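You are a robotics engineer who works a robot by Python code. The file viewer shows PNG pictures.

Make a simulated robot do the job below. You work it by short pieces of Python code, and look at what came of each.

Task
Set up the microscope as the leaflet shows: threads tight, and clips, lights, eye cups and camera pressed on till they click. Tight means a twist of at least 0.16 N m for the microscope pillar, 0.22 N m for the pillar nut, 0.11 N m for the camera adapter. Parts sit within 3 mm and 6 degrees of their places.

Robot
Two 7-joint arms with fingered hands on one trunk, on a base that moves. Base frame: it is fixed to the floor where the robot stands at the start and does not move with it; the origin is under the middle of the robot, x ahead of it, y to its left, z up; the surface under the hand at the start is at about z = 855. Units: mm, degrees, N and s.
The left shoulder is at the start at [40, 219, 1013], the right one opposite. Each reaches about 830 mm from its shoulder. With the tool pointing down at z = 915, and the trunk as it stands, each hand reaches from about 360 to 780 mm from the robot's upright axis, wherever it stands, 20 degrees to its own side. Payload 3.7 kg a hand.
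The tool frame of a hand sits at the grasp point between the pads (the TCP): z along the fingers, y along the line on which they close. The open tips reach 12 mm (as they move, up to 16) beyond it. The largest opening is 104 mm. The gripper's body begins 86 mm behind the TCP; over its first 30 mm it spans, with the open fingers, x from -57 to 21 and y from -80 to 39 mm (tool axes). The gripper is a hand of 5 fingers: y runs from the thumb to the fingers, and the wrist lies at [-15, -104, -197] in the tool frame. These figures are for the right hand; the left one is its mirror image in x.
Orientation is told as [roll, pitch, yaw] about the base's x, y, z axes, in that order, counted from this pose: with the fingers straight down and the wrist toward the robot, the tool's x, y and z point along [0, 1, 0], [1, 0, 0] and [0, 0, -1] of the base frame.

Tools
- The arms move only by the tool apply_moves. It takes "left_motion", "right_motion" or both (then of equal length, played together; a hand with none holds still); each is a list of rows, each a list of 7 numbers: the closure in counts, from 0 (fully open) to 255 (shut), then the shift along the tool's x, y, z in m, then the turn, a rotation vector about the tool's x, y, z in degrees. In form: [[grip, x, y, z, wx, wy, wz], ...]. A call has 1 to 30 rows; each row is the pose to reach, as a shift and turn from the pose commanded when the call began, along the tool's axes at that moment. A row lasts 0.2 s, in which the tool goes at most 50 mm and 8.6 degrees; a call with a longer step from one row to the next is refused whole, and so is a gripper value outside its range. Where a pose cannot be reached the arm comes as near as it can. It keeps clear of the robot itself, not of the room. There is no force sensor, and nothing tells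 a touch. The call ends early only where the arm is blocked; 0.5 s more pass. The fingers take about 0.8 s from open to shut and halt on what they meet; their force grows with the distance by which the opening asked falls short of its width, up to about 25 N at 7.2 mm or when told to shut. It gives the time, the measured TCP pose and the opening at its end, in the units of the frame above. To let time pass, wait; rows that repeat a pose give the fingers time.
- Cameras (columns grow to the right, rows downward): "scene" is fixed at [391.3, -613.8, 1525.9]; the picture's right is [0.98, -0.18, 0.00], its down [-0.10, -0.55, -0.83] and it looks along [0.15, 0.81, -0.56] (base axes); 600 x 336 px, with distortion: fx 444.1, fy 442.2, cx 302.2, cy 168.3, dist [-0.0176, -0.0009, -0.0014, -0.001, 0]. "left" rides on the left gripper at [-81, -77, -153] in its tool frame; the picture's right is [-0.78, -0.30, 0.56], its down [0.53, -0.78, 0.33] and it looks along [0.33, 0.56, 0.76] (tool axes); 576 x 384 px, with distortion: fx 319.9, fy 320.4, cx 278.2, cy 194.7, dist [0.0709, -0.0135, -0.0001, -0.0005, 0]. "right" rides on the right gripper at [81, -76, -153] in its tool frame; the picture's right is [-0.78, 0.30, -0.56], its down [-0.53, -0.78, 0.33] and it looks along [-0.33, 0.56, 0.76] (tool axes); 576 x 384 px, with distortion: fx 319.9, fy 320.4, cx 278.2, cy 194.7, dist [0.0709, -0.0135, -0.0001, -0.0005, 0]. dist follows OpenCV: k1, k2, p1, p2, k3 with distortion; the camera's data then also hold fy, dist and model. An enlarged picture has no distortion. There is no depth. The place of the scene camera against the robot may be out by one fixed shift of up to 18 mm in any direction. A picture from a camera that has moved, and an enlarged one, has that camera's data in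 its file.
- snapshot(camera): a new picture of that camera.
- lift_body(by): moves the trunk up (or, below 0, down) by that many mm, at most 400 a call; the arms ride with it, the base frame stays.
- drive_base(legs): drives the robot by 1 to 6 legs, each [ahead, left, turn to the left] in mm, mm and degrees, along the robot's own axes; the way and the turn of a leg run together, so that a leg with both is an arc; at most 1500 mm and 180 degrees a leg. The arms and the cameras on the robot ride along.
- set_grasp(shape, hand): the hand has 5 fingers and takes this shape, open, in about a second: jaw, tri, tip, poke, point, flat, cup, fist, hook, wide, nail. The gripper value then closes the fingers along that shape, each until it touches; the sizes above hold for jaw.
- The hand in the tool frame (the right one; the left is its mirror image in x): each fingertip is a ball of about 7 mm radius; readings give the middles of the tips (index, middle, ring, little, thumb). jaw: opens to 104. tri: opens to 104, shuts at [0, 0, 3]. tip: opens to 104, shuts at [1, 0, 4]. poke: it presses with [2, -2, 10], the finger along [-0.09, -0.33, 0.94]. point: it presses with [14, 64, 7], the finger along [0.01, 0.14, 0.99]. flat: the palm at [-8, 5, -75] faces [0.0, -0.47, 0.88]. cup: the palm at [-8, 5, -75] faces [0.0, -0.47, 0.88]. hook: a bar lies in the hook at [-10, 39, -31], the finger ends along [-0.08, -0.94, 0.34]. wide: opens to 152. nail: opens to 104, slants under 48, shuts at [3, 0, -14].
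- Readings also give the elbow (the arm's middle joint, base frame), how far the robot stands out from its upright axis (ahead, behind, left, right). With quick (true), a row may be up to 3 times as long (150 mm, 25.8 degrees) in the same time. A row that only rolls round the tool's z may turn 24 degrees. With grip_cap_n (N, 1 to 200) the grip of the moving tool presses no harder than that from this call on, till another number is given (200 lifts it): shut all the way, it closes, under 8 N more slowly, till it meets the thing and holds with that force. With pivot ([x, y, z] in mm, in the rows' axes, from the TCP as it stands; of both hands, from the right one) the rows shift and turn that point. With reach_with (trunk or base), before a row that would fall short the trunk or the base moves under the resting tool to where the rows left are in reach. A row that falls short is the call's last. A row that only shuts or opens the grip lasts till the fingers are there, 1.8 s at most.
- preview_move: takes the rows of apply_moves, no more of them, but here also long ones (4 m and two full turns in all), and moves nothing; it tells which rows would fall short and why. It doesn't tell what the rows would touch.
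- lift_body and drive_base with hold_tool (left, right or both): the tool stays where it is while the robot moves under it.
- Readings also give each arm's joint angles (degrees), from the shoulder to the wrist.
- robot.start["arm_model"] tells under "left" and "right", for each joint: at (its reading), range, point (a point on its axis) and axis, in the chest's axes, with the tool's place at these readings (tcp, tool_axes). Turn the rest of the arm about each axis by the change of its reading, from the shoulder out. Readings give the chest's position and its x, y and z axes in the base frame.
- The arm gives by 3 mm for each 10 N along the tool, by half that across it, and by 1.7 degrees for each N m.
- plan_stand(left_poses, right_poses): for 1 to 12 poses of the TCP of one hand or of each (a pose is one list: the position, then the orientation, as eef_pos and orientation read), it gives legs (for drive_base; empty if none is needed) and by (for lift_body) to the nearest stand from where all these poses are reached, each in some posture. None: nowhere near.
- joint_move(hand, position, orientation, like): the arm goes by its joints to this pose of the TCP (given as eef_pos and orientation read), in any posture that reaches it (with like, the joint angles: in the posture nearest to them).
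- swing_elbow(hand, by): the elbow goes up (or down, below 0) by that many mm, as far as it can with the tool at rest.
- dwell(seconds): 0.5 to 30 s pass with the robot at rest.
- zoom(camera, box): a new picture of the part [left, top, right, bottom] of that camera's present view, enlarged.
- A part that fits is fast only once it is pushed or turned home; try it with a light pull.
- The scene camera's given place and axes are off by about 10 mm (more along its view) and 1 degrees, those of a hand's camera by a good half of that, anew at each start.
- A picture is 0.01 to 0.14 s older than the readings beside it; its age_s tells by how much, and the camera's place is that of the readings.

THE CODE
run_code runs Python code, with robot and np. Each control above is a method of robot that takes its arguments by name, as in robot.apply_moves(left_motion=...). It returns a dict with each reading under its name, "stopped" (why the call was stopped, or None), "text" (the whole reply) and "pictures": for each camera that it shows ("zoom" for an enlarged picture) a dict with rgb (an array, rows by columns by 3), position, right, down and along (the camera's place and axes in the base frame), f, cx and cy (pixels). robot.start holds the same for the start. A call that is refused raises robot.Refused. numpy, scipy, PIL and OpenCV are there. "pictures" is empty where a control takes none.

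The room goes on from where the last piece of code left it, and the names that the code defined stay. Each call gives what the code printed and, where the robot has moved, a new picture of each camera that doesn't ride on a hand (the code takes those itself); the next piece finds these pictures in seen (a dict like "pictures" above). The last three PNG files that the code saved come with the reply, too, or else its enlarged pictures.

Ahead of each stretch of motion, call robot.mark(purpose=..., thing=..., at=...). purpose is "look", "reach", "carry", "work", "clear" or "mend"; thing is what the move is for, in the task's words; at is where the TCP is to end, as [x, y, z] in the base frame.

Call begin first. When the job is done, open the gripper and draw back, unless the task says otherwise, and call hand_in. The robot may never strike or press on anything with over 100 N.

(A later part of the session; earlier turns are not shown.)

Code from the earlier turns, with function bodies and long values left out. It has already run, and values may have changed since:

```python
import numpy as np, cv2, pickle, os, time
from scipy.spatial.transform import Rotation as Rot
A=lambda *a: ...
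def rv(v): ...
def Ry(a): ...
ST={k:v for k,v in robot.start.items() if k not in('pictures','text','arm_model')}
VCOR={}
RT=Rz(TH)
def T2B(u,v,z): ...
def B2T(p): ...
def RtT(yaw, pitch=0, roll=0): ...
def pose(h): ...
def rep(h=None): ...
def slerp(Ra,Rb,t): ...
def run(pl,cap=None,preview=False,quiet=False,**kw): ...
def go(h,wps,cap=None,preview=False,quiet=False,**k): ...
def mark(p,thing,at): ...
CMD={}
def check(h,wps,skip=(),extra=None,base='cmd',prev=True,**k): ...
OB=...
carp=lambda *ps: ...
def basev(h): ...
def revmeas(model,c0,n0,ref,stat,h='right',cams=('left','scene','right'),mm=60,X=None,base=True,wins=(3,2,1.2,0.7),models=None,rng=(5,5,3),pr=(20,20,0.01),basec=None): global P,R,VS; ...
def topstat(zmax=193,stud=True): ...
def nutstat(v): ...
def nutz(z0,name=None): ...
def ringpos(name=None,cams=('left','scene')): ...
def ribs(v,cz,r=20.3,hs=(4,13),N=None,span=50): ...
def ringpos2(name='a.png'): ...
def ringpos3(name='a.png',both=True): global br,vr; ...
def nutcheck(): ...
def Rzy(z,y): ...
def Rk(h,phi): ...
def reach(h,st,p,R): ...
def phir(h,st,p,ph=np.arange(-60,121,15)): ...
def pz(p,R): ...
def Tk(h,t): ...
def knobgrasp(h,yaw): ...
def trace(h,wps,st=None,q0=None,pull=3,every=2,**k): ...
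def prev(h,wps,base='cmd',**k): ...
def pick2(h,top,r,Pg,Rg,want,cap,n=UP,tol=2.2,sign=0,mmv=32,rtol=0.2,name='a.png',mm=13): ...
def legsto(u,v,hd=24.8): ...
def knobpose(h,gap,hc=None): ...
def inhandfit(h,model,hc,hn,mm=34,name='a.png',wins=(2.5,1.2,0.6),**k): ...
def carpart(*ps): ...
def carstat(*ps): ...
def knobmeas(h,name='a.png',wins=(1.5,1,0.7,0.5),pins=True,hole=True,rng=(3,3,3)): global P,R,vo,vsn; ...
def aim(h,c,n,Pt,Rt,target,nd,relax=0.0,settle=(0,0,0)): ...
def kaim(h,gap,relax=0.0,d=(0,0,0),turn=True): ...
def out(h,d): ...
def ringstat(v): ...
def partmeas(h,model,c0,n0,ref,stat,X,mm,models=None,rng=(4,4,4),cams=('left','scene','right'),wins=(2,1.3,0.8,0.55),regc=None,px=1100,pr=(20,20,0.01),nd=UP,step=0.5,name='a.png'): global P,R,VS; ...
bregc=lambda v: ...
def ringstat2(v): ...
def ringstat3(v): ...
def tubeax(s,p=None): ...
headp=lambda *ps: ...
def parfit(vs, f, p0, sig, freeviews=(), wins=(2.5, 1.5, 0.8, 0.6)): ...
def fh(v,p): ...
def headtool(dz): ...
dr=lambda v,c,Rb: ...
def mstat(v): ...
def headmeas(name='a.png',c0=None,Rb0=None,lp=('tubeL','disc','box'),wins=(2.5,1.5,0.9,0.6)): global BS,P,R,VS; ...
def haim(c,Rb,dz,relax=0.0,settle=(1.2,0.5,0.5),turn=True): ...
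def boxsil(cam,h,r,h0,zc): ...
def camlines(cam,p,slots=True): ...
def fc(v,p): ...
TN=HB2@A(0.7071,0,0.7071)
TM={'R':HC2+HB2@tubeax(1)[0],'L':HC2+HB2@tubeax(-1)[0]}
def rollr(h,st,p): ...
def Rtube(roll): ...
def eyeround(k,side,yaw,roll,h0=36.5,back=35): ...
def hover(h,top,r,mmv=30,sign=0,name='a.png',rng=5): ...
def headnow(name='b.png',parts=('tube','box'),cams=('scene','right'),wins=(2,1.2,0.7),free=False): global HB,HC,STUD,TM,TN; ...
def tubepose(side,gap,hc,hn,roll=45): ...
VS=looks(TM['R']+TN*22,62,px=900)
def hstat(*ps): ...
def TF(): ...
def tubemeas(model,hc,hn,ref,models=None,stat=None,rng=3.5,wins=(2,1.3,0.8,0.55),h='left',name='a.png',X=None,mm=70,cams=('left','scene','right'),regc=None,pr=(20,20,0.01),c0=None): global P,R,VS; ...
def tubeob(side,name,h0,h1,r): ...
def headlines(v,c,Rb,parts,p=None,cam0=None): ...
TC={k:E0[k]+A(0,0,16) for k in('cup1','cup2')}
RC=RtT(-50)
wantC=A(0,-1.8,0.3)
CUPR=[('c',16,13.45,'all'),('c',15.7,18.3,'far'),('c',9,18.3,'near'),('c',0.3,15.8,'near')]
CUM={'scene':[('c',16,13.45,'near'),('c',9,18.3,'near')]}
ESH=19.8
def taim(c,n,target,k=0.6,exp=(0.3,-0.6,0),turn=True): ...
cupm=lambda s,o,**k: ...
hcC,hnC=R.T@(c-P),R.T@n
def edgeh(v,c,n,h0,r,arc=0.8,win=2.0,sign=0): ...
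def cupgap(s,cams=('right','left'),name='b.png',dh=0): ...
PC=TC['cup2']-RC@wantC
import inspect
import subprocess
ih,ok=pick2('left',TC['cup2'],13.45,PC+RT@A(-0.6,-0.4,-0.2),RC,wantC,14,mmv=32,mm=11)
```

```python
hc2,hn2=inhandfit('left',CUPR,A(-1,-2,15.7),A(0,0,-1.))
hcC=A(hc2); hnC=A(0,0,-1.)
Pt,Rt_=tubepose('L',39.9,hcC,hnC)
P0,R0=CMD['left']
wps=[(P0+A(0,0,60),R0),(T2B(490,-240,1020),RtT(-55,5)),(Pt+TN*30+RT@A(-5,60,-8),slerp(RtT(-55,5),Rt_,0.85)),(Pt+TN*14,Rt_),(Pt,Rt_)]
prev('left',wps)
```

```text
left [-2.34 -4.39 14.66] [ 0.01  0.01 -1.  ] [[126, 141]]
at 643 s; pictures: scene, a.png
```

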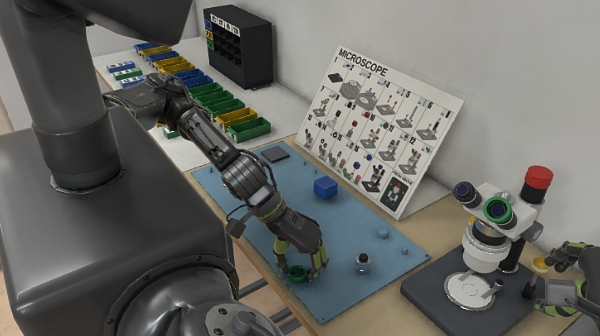

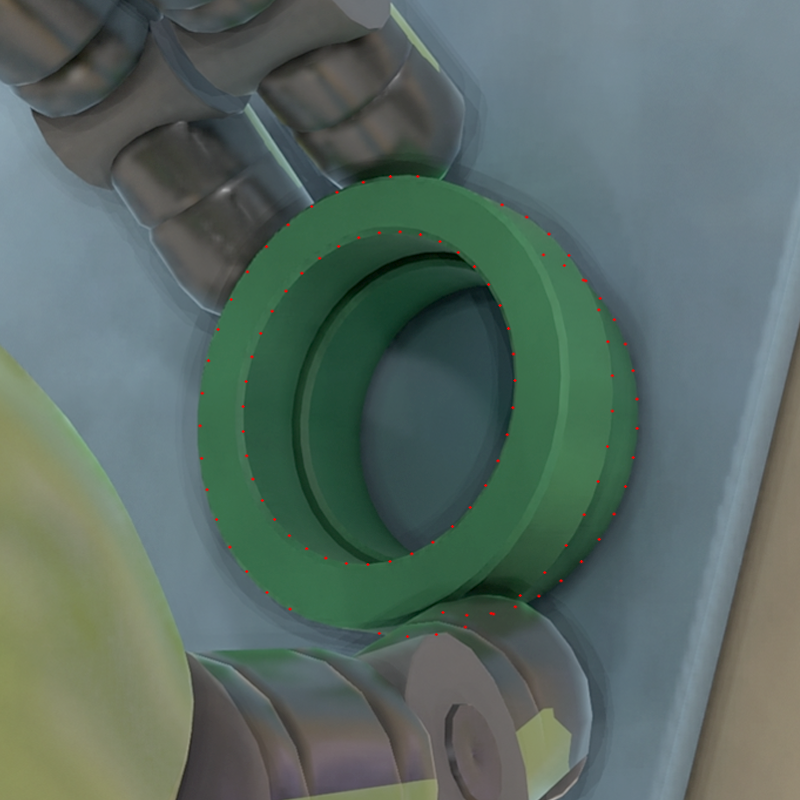

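```python
hcC=A(-1.7,-3.3,16.1)
Pt,Rt_=tubepose('L',39.9,hcC,hnC)
wps=[(P0+A(0,0,60),R0),(T2B(490,-240,1020),RtT(-55,5)),(Pt+TN*30+RT@A(-5,60,-8),slerp(RtT(-55,5),Rt_,0.85)),(Pt+TN*14,Rt_),(Pt,Rt_)]
print(prev('left',wps))
print([B2T(w[0]) for w in wps])
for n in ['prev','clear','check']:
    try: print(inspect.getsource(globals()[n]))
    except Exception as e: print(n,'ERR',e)
```

```text
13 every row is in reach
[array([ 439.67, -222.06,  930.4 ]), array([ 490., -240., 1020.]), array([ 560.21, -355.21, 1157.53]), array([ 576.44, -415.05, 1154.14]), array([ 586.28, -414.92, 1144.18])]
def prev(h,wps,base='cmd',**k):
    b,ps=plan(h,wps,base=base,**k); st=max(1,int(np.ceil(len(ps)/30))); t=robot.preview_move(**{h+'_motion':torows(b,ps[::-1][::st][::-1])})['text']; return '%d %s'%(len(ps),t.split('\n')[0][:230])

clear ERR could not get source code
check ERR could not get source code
at 643 s; pictures: scene
```

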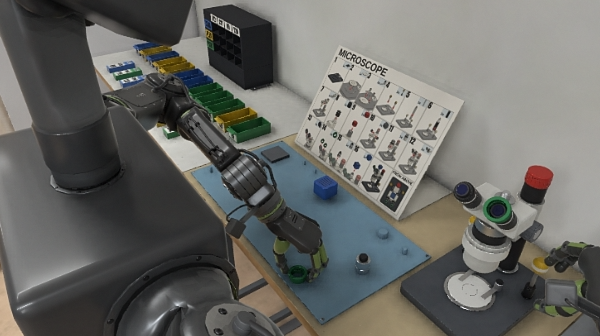

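```python
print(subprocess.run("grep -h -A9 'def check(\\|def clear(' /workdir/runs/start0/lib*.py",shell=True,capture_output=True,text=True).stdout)
print(OB)
print(B2T(A(0,0,0)), np.round(TF().T@Rt_,2))
```

```text
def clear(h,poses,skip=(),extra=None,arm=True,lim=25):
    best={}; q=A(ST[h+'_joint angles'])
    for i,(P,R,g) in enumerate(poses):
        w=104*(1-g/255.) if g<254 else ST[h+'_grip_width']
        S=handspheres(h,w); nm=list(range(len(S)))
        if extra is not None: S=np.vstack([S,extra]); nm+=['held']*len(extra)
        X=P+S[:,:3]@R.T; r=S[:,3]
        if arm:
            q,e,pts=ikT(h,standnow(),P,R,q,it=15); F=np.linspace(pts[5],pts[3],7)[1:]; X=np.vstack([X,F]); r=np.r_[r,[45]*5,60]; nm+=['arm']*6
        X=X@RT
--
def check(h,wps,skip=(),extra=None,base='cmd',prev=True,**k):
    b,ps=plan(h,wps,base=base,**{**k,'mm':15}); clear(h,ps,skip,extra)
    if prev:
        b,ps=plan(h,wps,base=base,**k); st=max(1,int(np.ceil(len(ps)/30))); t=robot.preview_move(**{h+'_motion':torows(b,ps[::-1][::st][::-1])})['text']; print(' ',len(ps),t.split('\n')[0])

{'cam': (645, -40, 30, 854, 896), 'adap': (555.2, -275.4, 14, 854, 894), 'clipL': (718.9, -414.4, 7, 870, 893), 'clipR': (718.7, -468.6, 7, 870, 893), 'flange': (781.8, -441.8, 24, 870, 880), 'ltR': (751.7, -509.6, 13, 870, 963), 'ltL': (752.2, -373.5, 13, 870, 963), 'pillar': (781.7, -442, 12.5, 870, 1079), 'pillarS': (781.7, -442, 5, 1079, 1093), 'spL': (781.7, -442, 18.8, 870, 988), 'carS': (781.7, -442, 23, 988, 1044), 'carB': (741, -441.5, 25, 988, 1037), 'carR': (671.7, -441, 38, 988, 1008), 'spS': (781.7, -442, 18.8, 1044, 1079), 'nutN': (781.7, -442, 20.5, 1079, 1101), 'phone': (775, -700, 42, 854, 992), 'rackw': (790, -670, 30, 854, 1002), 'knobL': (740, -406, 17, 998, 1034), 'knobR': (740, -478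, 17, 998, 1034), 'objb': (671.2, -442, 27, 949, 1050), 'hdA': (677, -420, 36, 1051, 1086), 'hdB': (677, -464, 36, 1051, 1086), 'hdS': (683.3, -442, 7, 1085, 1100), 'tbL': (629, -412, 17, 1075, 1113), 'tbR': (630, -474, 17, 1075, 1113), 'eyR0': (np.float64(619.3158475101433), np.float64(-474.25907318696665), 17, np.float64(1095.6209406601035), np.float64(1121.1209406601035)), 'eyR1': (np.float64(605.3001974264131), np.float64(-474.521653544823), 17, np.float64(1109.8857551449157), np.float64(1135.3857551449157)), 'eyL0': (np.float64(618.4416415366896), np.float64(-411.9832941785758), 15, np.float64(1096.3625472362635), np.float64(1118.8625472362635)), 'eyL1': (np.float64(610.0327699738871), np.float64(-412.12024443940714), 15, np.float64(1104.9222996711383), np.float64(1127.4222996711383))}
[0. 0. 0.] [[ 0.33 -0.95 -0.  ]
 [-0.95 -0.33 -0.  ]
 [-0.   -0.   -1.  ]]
at 643 s; pictures: none, as the robot has not moved
```

```python
check('left',wps,extra=A([[-1.7,-3.3,6,19]]) if False else np.array([[-1.7,-3.3,6,19.]]))
```

```text
clearance left 30 rows: [('eyL1', (-6.6, 29, 'held')), ('table', (-0.5, 0, 'held')), ('eyL0', (5.3, 29, 'held')), ('eyR1', (14.7, 29, 4)), ('tbL', (15.3, 29, 'held'))]
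  13 every row is in reach
at 643 s; pictures: scene
```

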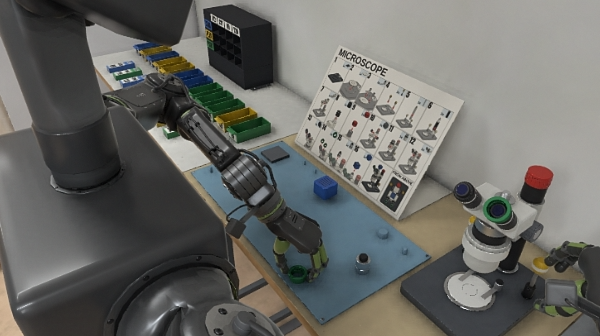

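```python
mark('carry','eye cup',Pt)
go('left',wps,base='cmd')
c,n=cupm('L',('baseR','bandR'))
```

```text
left T [ 585.35 -412.26 1143.2 ] [ 43.   -13.3  -75.15] w 27.5 q [104.  14. -89. 113.  42. -63.  31.] elb [ 455.  -19. 1273.] t 645.9
   off from aim (table axes) [-0.93  2.66 -0.98] [ 17.78   0.28 -17.82]
   lS 269/336 rS 144/218 lP 113/139 sP 29/39 rP 50/86 [('left', [0.21, -0.41, 0.31, -0.05, -0.04, 0.02]), ('right', [-0.6, 0.61, -0.62, -0.01, -0.07, -0.06])]
part (left,up,along) [ 1.49 -0.49 19.58] tilt [-1.89  1.56] in hand [-0.86 -2.65 15.98] [-0.03  0.02 -1.  ] give [ 1.75  0.52 -0.65] [ 2.68  1.31 -0.07]
at 646 s; pictures: scene, a.png
```

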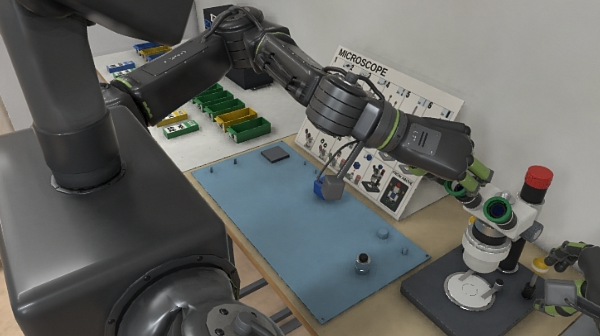

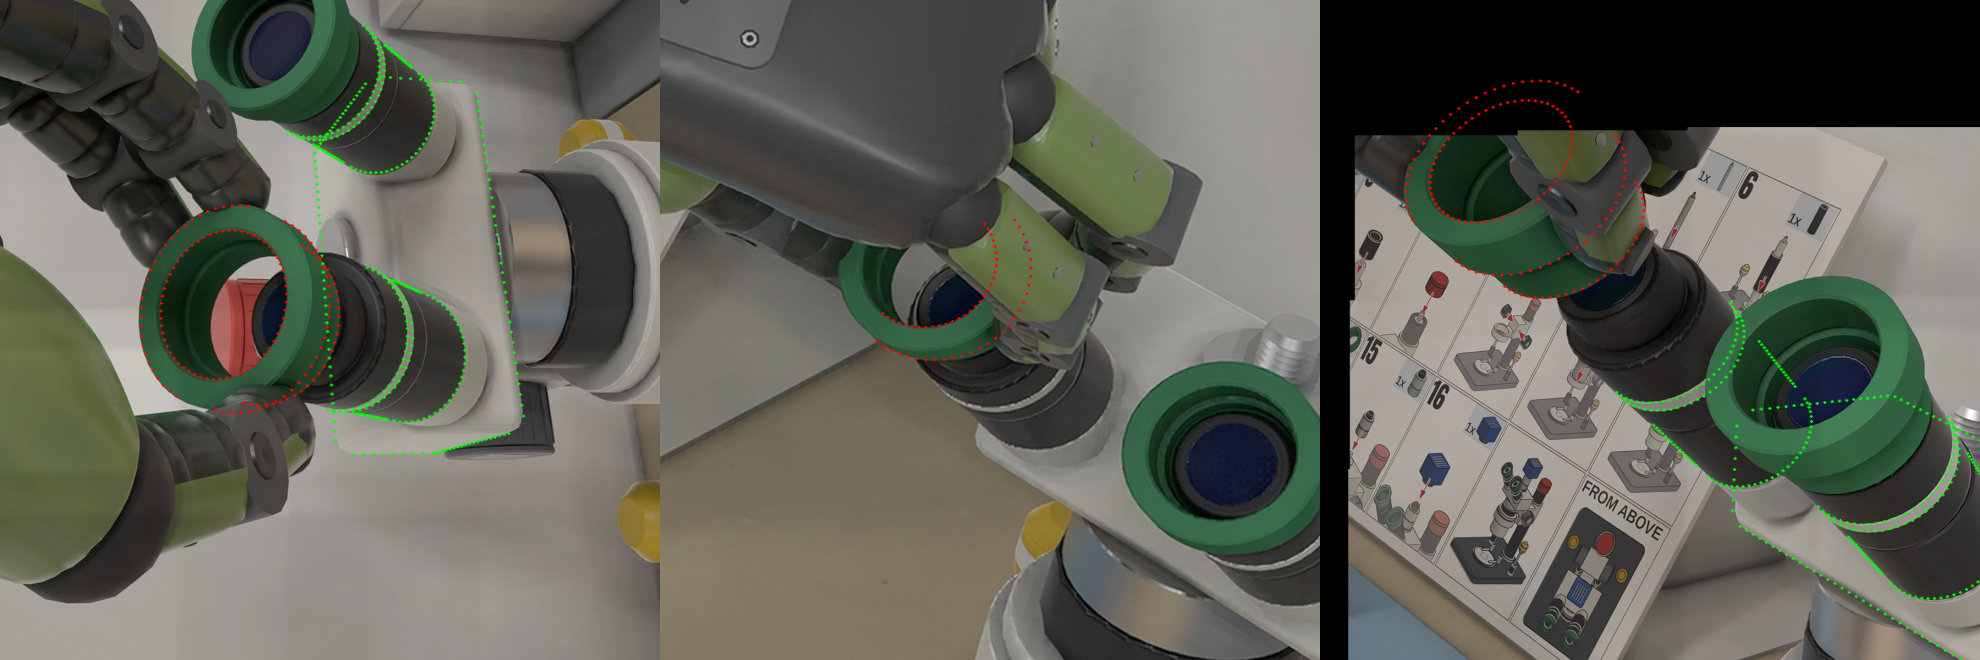

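```python
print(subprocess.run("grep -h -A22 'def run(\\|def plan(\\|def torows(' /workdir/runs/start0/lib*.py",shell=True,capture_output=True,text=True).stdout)
print(ST.get('text'), ST.get('stopped'))
print(CMD['left'],pose('left'),Rt_)
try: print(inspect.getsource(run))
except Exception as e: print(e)
```

```text
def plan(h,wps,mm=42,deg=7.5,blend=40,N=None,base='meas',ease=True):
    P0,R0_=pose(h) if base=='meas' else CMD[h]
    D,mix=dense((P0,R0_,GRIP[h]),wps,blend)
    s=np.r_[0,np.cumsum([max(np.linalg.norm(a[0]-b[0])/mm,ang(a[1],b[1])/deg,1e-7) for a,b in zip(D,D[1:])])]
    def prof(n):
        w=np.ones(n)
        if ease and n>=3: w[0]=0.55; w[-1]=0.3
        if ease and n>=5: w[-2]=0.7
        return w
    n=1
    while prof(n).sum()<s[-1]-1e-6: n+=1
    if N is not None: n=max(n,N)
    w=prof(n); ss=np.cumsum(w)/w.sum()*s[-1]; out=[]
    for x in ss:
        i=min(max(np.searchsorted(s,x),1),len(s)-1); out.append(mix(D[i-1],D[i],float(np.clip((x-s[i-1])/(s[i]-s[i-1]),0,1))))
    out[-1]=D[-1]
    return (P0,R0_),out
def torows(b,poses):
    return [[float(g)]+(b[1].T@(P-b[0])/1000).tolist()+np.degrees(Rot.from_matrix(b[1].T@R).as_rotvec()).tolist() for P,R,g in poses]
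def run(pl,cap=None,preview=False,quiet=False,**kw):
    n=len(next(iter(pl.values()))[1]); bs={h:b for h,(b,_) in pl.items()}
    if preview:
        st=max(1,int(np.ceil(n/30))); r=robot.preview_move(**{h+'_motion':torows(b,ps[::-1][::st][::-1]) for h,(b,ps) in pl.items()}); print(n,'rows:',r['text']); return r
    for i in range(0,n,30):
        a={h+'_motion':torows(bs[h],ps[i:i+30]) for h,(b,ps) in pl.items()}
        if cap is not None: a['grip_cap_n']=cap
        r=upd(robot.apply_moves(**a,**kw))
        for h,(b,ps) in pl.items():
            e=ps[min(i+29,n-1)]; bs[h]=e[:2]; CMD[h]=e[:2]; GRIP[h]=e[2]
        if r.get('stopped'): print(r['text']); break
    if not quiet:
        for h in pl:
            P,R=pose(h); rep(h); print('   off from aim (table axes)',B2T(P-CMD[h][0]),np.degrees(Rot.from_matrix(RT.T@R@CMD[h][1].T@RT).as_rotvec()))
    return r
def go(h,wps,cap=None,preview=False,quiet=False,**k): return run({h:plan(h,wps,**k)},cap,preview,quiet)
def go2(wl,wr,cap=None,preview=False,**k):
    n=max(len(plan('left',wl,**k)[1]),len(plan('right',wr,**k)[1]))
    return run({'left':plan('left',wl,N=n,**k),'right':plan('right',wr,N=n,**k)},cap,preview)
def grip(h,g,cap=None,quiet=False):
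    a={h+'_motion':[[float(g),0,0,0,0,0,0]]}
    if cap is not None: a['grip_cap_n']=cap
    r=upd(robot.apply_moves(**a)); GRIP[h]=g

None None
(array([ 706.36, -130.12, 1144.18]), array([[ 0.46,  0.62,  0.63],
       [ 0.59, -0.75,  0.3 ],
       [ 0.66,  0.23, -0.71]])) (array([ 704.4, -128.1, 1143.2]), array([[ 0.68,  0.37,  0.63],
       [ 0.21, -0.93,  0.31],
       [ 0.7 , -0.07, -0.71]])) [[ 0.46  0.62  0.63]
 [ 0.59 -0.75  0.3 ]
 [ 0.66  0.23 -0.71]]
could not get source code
at 646 s; pictures: none, as the robot has not moved
```

```python
print(ST.keys())
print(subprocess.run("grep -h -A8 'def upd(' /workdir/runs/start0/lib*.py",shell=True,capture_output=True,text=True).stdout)
for j in robot.start['arm_model']['left']['joints'] if 'joints' in robot.start['arm_model']['left'] else [robot.start['arm_model']['left']]: print(j)
print(ST['left_joint angles'])
print(robot.preview_move(left_motion=[[255,0,0,0,0,0,0]])['text'])
```

```text
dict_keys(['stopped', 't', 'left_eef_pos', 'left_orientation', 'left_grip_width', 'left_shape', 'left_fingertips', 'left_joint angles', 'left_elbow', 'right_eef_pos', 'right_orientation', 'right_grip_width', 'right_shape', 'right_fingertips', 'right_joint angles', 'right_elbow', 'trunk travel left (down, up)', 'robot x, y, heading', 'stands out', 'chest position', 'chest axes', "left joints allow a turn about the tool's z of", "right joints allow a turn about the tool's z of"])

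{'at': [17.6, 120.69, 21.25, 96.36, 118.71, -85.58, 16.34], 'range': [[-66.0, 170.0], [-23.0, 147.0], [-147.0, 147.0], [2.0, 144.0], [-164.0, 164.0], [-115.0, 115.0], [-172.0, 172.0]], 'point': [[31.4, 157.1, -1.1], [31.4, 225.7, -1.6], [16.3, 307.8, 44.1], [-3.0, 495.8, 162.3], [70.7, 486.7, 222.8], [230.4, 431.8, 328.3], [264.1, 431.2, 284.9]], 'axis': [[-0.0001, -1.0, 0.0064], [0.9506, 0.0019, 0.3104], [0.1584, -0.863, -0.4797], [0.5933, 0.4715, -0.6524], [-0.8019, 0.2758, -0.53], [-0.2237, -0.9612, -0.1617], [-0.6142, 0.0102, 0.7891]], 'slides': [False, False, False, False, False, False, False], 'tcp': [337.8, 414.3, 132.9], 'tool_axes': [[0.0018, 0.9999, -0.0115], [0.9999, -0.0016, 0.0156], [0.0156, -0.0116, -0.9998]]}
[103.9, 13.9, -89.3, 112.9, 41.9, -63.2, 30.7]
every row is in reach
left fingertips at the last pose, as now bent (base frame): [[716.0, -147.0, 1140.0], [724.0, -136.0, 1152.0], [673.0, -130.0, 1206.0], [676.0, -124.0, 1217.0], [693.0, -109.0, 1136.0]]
at 646 s; pictures: scene
```

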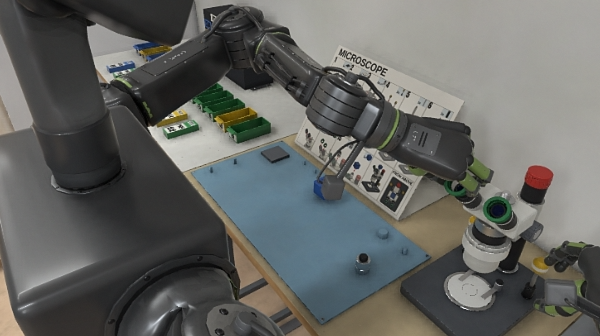

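```python
r=robot.snapshot(camera='left'); print(r['text'][:2500])
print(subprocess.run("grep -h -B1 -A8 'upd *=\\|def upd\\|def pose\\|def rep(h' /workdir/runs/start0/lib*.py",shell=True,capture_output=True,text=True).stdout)
print(ST["left joints allow a turn about the tool's z of"])
```

```text
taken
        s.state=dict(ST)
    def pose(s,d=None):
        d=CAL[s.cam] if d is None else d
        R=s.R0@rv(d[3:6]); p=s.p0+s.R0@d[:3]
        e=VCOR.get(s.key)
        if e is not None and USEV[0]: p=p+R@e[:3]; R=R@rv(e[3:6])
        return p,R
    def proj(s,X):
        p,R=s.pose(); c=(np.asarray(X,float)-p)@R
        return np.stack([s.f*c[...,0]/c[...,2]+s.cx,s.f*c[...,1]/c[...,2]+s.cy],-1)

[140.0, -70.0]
at 646 s; pictures: none, as the robot has not moved
```

```python
p=r['pictures']['left']; print({k:v for k,v in p.items() if k!='rgb'}); print(r.keys())
for nm,(Px,Rx) in {'read':pose('left'),'cmd':CMD['left']}.items():
    print(nm,Px+Rx@A(-81,-77,-153),Rx@A(0.33,0.56,0.76))
print({k:ST[k] for k in ['left_orientation','left_eef_pos','left_elbow','chest position','chest axes','trunk travel left (down, up)']})
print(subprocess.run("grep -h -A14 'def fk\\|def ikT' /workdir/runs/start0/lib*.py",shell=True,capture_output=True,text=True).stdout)
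```

```text
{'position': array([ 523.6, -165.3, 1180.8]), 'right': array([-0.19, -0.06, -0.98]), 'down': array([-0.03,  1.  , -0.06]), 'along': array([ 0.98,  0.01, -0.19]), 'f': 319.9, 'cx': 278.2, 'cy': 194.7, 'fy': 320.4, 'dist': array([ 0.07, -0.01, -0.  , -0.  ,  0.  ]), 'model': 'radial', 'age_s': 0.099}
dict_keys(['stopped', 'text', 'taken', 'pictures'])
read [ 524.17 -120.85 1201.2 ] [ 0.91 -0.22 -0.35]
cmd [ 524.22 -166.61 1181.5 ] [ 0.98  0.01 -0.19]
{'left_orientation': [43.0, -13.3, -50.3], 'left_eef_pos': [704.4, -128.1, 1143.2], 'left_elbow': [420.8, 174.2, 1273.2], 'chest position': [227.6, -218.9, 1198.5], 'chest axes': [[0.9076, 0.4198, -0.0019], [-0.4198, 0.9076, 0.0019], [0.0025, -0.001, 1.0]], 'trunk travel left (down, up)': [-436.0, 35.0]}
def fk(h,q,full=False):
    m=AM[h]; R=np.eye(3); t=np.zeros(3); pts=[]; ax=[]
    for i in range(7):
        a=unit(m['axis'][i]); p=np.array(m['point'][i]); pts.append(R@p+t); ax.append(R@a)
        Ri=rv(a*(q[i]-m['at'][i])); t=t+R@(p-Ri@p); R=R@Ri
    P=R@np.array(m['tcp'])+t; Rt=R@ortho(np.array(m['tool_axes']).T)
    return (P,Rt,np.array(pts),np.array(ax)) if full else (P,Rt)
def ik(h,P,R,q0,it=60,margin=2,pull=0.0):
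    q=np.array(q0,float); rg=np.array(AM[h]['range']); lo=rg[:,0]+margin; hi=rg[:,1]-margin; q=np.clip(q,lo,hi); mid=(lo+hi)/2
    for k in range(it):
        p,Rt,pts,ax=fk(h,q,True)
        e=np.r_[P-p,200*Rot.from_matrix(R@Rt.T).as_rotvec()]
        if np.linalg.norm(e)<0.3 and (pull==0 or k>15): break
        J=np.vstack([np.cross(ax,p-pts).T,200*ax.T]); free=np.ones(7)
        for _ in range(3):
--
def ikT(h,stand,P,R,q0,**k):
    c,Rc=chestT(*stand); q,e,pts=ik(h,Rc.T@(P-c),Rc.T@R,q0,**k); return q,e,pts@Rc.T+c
at 646 s; pictures: none, as the robot has not moved
```

```python
print(subprocess.run("grep -h 'R0=\\|P0=' /workdir/runs/start0/lib*.py | head -20",shell=True,capture_output=True,text=True).stdout)
R0=np.array([[0,1,0],[1,0,0],[0,0,-1.]])
print(pose('left'),CMD['left']); rep('left')
print(np.round(TF().T@Rtube(45),2))
for k in [k for k in VCOR if k in [v.key for v in VS]]: print(k,VCOR.pop(k))
c,n=cupm('L',('baseR','bandR'))
```

```text
R0=np.array([[0,1,0],[1,0,0],[0,0,-1.]]).T
        s.R0=ortho(np.array([pic['right'],pic['down'],pic['along']],float).T)

(array([ 704.4, -128.1, 1143.2]), array([[ 0.46,  0.62,  0.63],
       [ 0.59, -0.75,  0.31],
       [ 0.66,  0.23, -0.71]])) (array([ 706.36, -130.12, 1144.18]), array([[ 0.46,  0.62,  0.63],
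       [ 0.59, -0.75,  0.3 ],
       [ 0.66,  0.23, -0.71]]))
left T [ 585.35 -412.26 1143.2 ] [ 43.   -13.3  -75.15] w 27.5 q [104.  14. -89. 113.  42. -63.  31.] elb [ 455.  -19. 1273.] t 645.9
Traceback (most recent call last):
  File "code307", line 4, in <module>
    print(np.round(TF().T@Rtube(45),2))
                          ~~~~~^^^^
  File "code269", line 4, in Rtube
    def Rtube(roll): return align(RtT(0,45),(0,0,1),-TN)@Rz(roll)
                                  ~~~^^^^^^
  File "code14", line 4, in RtT
    return RT@Rz(yaw)@Ry(-pitch)@Rx(roll)@R0
                                 ~~^^^^^^
TypeError: 'numpy.ndarray' object is not callable
at 646 s; pictures: none, as the robot has not moved
```

```python
print(subprocess.run("grep -h 'def Rx\\|Rx *=\\|def Ry\\|def Rz' /workdir/runs/start0/lib*.py | head",shell=True,capture_output=True,text=True).stdout)
Rx=lambda a: Rot.from_euler('x',a,degrees=True).as_matrix()
print(Ry(30),Rx(30),np.allclose(RtT(-50),RC))
PROT={k:v for k,v in globals().items() if callable(v) or k in('R0','RT','UP')}
def guard():
    bad=[k for k,v in PROT.items() if globals().get(k) is not v and not (callable(v) and callable(globals().get(k)))]
    for k in bad: globals()[k]=PROT[k]
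    if bad: print('RESTORED',bad)
print(np.round(TF().T@Rtube(45),2))
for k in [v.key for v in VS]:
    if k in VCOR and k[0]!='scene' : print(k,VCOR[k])
c,n=cupm('L',('baseR','bandR'))
```

```text
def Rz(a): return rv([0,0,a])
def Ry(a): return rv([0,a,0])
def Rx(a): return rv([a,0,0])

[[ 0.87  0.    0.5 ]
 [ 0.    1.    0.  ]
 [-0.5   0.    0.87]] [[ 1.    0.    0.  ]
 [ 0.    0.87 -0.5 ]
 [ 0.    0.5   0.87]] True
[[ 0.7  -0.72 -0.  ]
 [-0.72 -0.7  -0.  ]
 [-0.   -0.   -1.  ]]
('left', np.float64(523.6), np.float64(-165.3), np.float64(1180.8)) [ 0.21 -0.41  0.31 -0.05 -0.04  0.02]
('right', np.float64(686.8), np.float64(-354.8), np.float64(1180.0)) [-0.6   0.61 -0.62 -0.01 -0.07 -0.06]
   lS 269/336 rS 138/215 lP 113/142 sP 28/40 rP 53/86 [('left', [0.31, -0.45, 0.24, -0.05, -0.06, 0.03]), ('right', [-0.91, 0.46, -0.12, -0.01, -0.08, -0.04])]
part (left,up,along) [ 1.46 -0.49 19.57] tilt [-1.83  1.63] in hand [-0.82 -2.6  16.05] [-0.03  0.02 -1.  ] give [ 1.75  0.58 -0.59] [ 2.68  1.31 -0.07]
at 646 s; pictures: a.png
```

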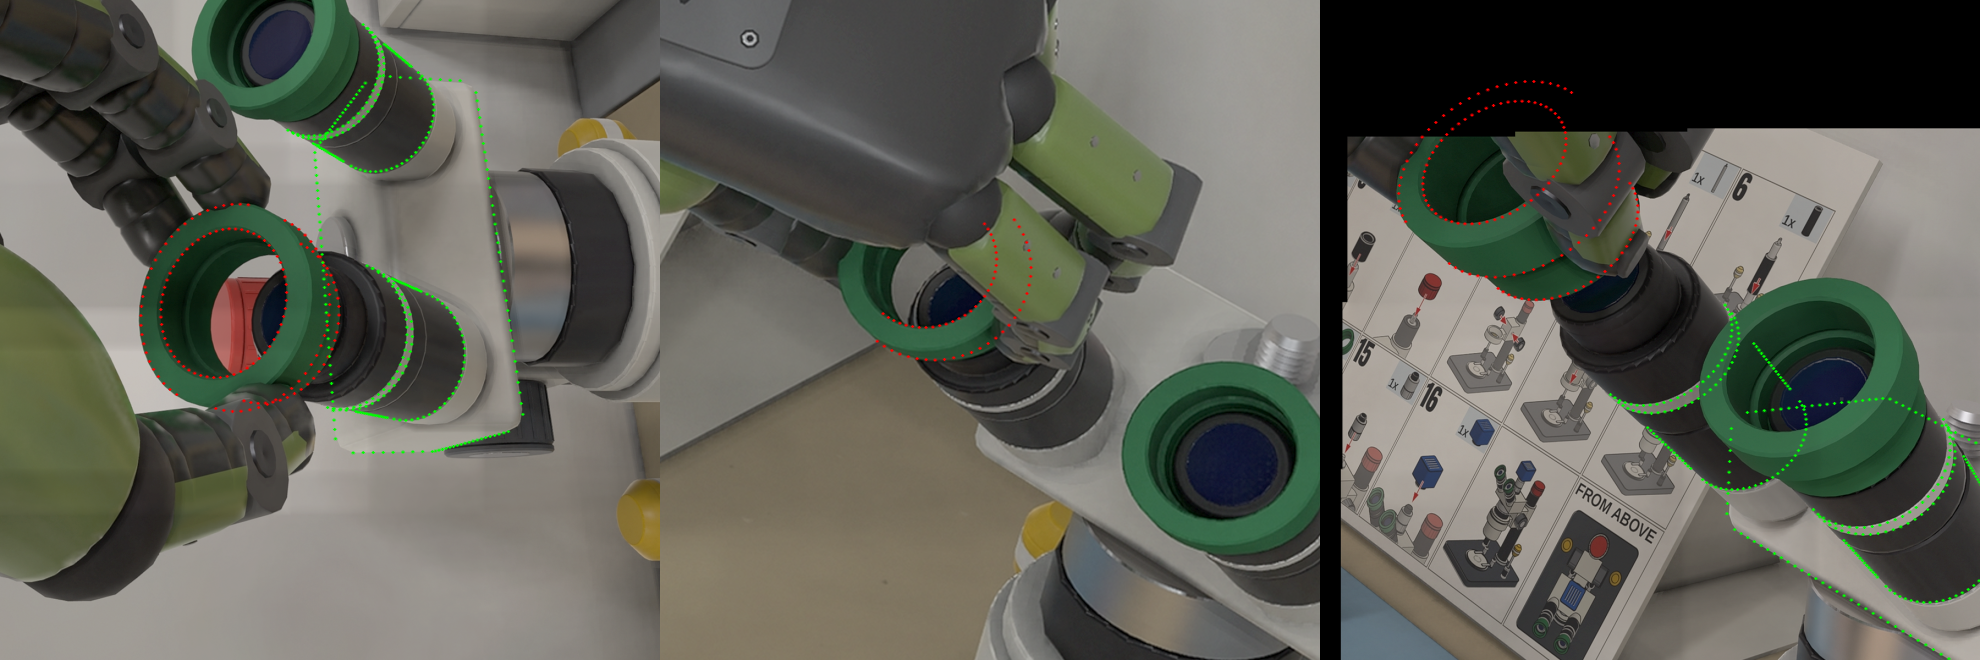

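```python
guard()
tg=TM['L']+TN*(ESH+13)
w=taim(c,n,tg)
Q=rv(TN*1.0); F_=TF()
a0=np.degrees(np.arctan2(-(F_.T@w[1])[1,0],(F_.T@w[1])[0,0]))
for s_ in(1,-1):
    Q=rv(TN*s_*(a0-47)); W=F_.T@(Q@w[1]); a1=np.degrees(np.arctan2(-W[1,0],W[0,0]))
    if abs(a1-47)<3: break
w2=(tg+Q@(w[0]-tg),Q@w[1]); print(a0,a1,B2T(w2[0]),prev('left',[w2]))
mark('carry','eye cup',w2[0])
go('left',[w2],base='cmd',mm=8,deg=5)
c,n=cupm('L',('baseR','bandR'))
```

```text
71.0290092731251 47.00012529718139 [ 591.23 -413.91 1139.37] 5 every row is in reach
left T [ 592.32 -412.18 1139.7 ] [ 33.9  -29.7  -56.05] w 27.3 q [ 96.  12. -87. 116.  24. -77.  55.] elb [ 464.  -31. 1230.] t 647.6
   off from aim (table axes) [1.09 1.73 0.33] [0.07 0.07 0.07]
   lS 254/339 rS 146/219 lP 101/138 sP 49/58 rP 61/92 [('left', [0.93, -0.38, -0.29, -0.09, -0.03, 0.05]), ('right', [-0.56, 0.65, 0.16, -0.02, -0.13, 0.01])]
part (left,up,along) [-0.61 -1.56 13.09] tilt [ 0.86 -0.18] in hand [-0.78 -2.3  16.34] [-0.02  0.01 -1.  ] give [ 0.48 -1.06  0.14] [ 1.7  -1.04 -0.55]
at 648 s; pictures: scene, a.png
```

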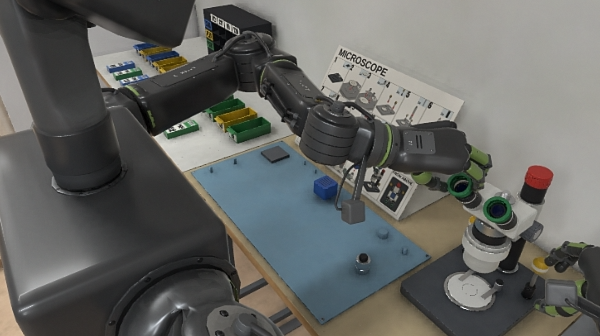

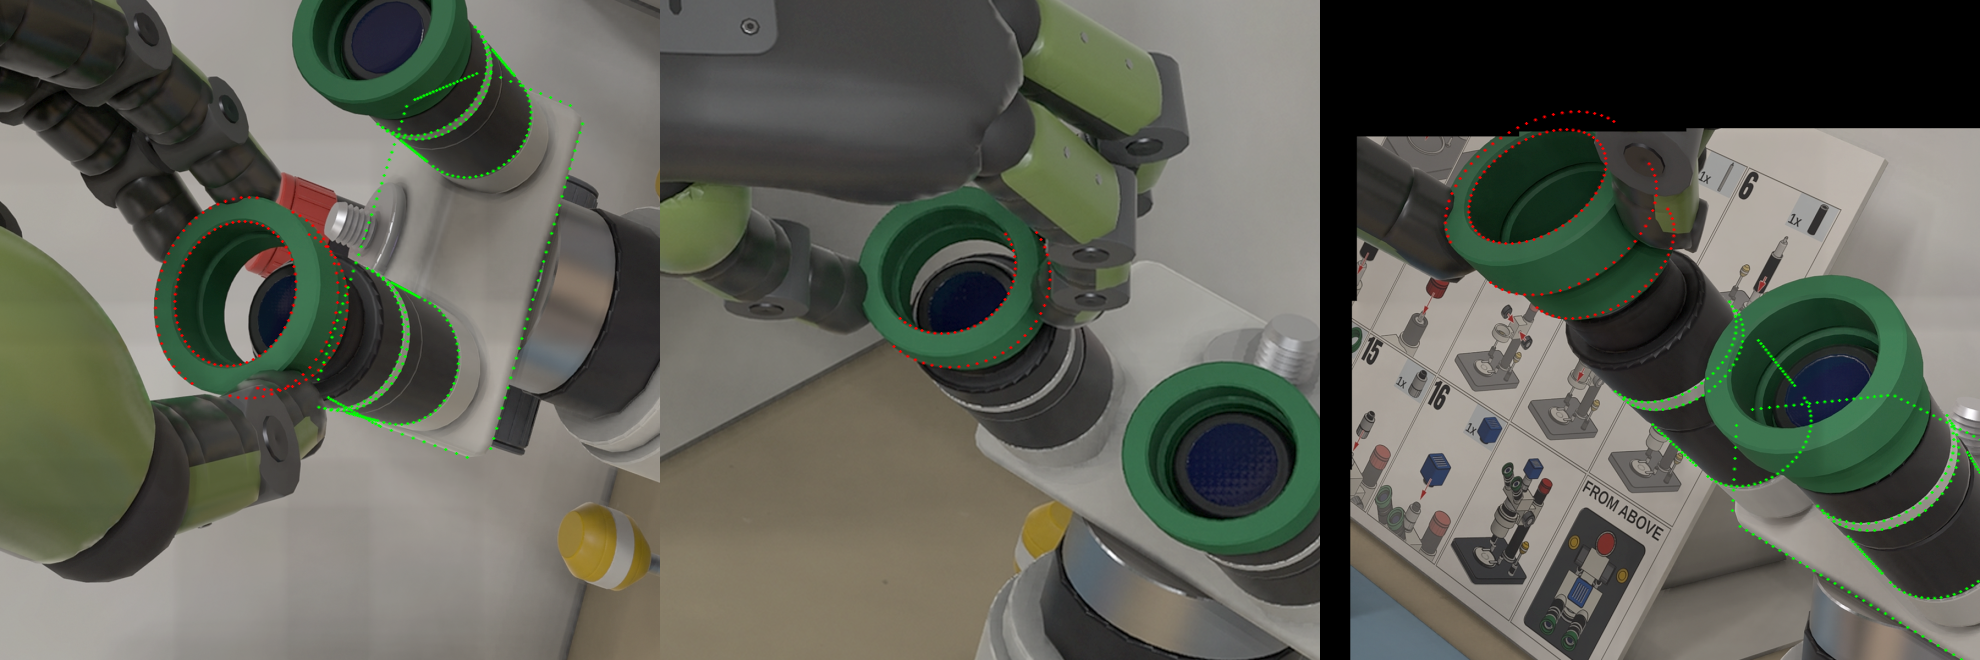

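```python
w1=taim(c,n,TM['L']+TN*(ESH+12.5)); w2=taim(c,n,TM['L']+TN*(ESH+11)); w3=taim(c,n,TM['L']+TN*(ESH+0.5))
mark('carry','eye cup',w3[0])
go('left',[w1,w2,w3],base='cmd',mm=2.5,blend=1)
c,n=cupm('L',('baseR','bandR'))
```

```text
left T [ 598.7 -411.5 1130.8] [ 34.3  -29.4  -55.95] w 27.5 q [ 95.  11. -88. 115.  22. -76.  55.] elb [ 467.  -28. 1225.] t 649.1
   off from aim (table axes) [-0.35  1.84  1.27] [-0.11  0.12 -0.24]
   lS 241/328 rS 140/217 lP 109/138 sP 40/54 rP 82/122 [('left', [-1.53, -1.5, 0.92, -0.05, -0.1, -0.01]), ('right', [-0.86, 0.58, 0.76, 0.03, -0.15, -0.02])]
part (left,up,along) [-0.2   0.17  2.65] tilt [-0.17  0.22] in hand [-0.8  -2.48 15.81] [-0.03  0.01 -1.  ] give [ 0.09 -0.73  1.68] [ 1.84 -0.67  1.13]
at 649 s; pictures: scene, a.png
```

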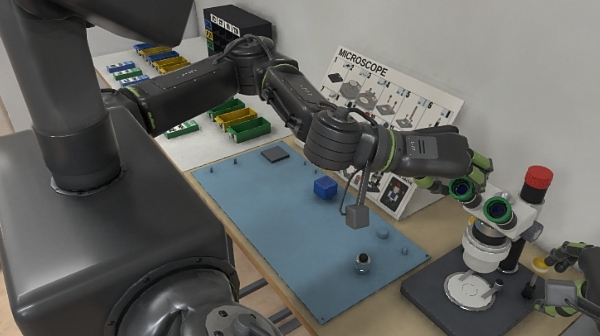

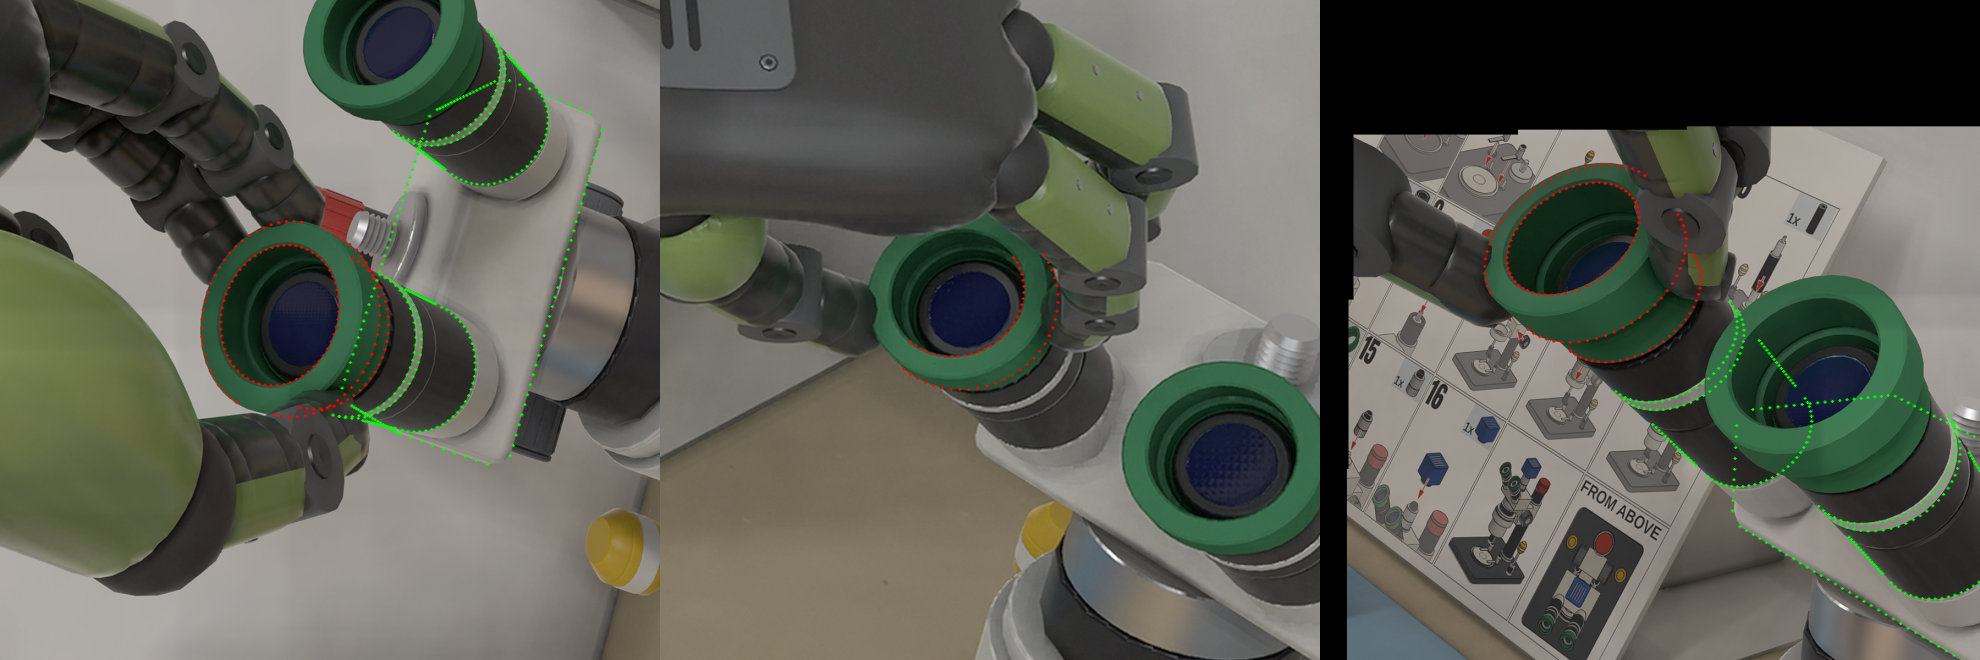

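```python
cupgap('L',name='c.png')
Pc_,Rc_=CMD['left']
tg=Pc_-TN*6.5
mark('work','eye cup',tg)
go('left',[(tg,Rc_,255)],base='cmd',mm=2.0,cap=25)
cupgap('L')
headnow(name='a.png',parts=('box','baseL','baseR','bandR','disc'))
```

```text
right cup-band [12.13, 12.13, 12.01, 8.89, 10.54] band-mouth [12.86, 12.98, 13.13, 16.34, 15.47]
left cup-band [12.01, 11.95, 12.01, 12.01, 11.8] band-mouth [9.89, 9.74, 12.68, 12.59, 12.53]
left T [ 600.59 -411.71 1129.5 ] [ 34.5  -29.6  -55.95] w 24.3 q [ 95.  11. -88. 114.  22. -76.  55.] elb [ 469.  -29. 1223.] t 650.4
   off from aim (table axes) [-3.03  1.56  4.6 ] [-0.17 -0.14 -0.14]
right cup-band [11.02, 11.2, 10.63, 7.36, 7.21] band-mouth [12.38, 12.17, 12.83, 16.16, 15.77]
left cup-band [10.36, 10.54, 10.57, 10.57, 10.39] band-mouth [9.98, 9.74, 14.09, 15.32, 16.7]
   rS 134/218 sP 186/340 rP 191/296 [('right', [-0.3, -1.1, 0.33, -0.02, -0.2, -0.06])]
head: spigot [-0.42 -0.36  0.98] turn [-0.09  0.48  0.01]
at 650 s; pictures: scene, c.png, b.png, a.png
```

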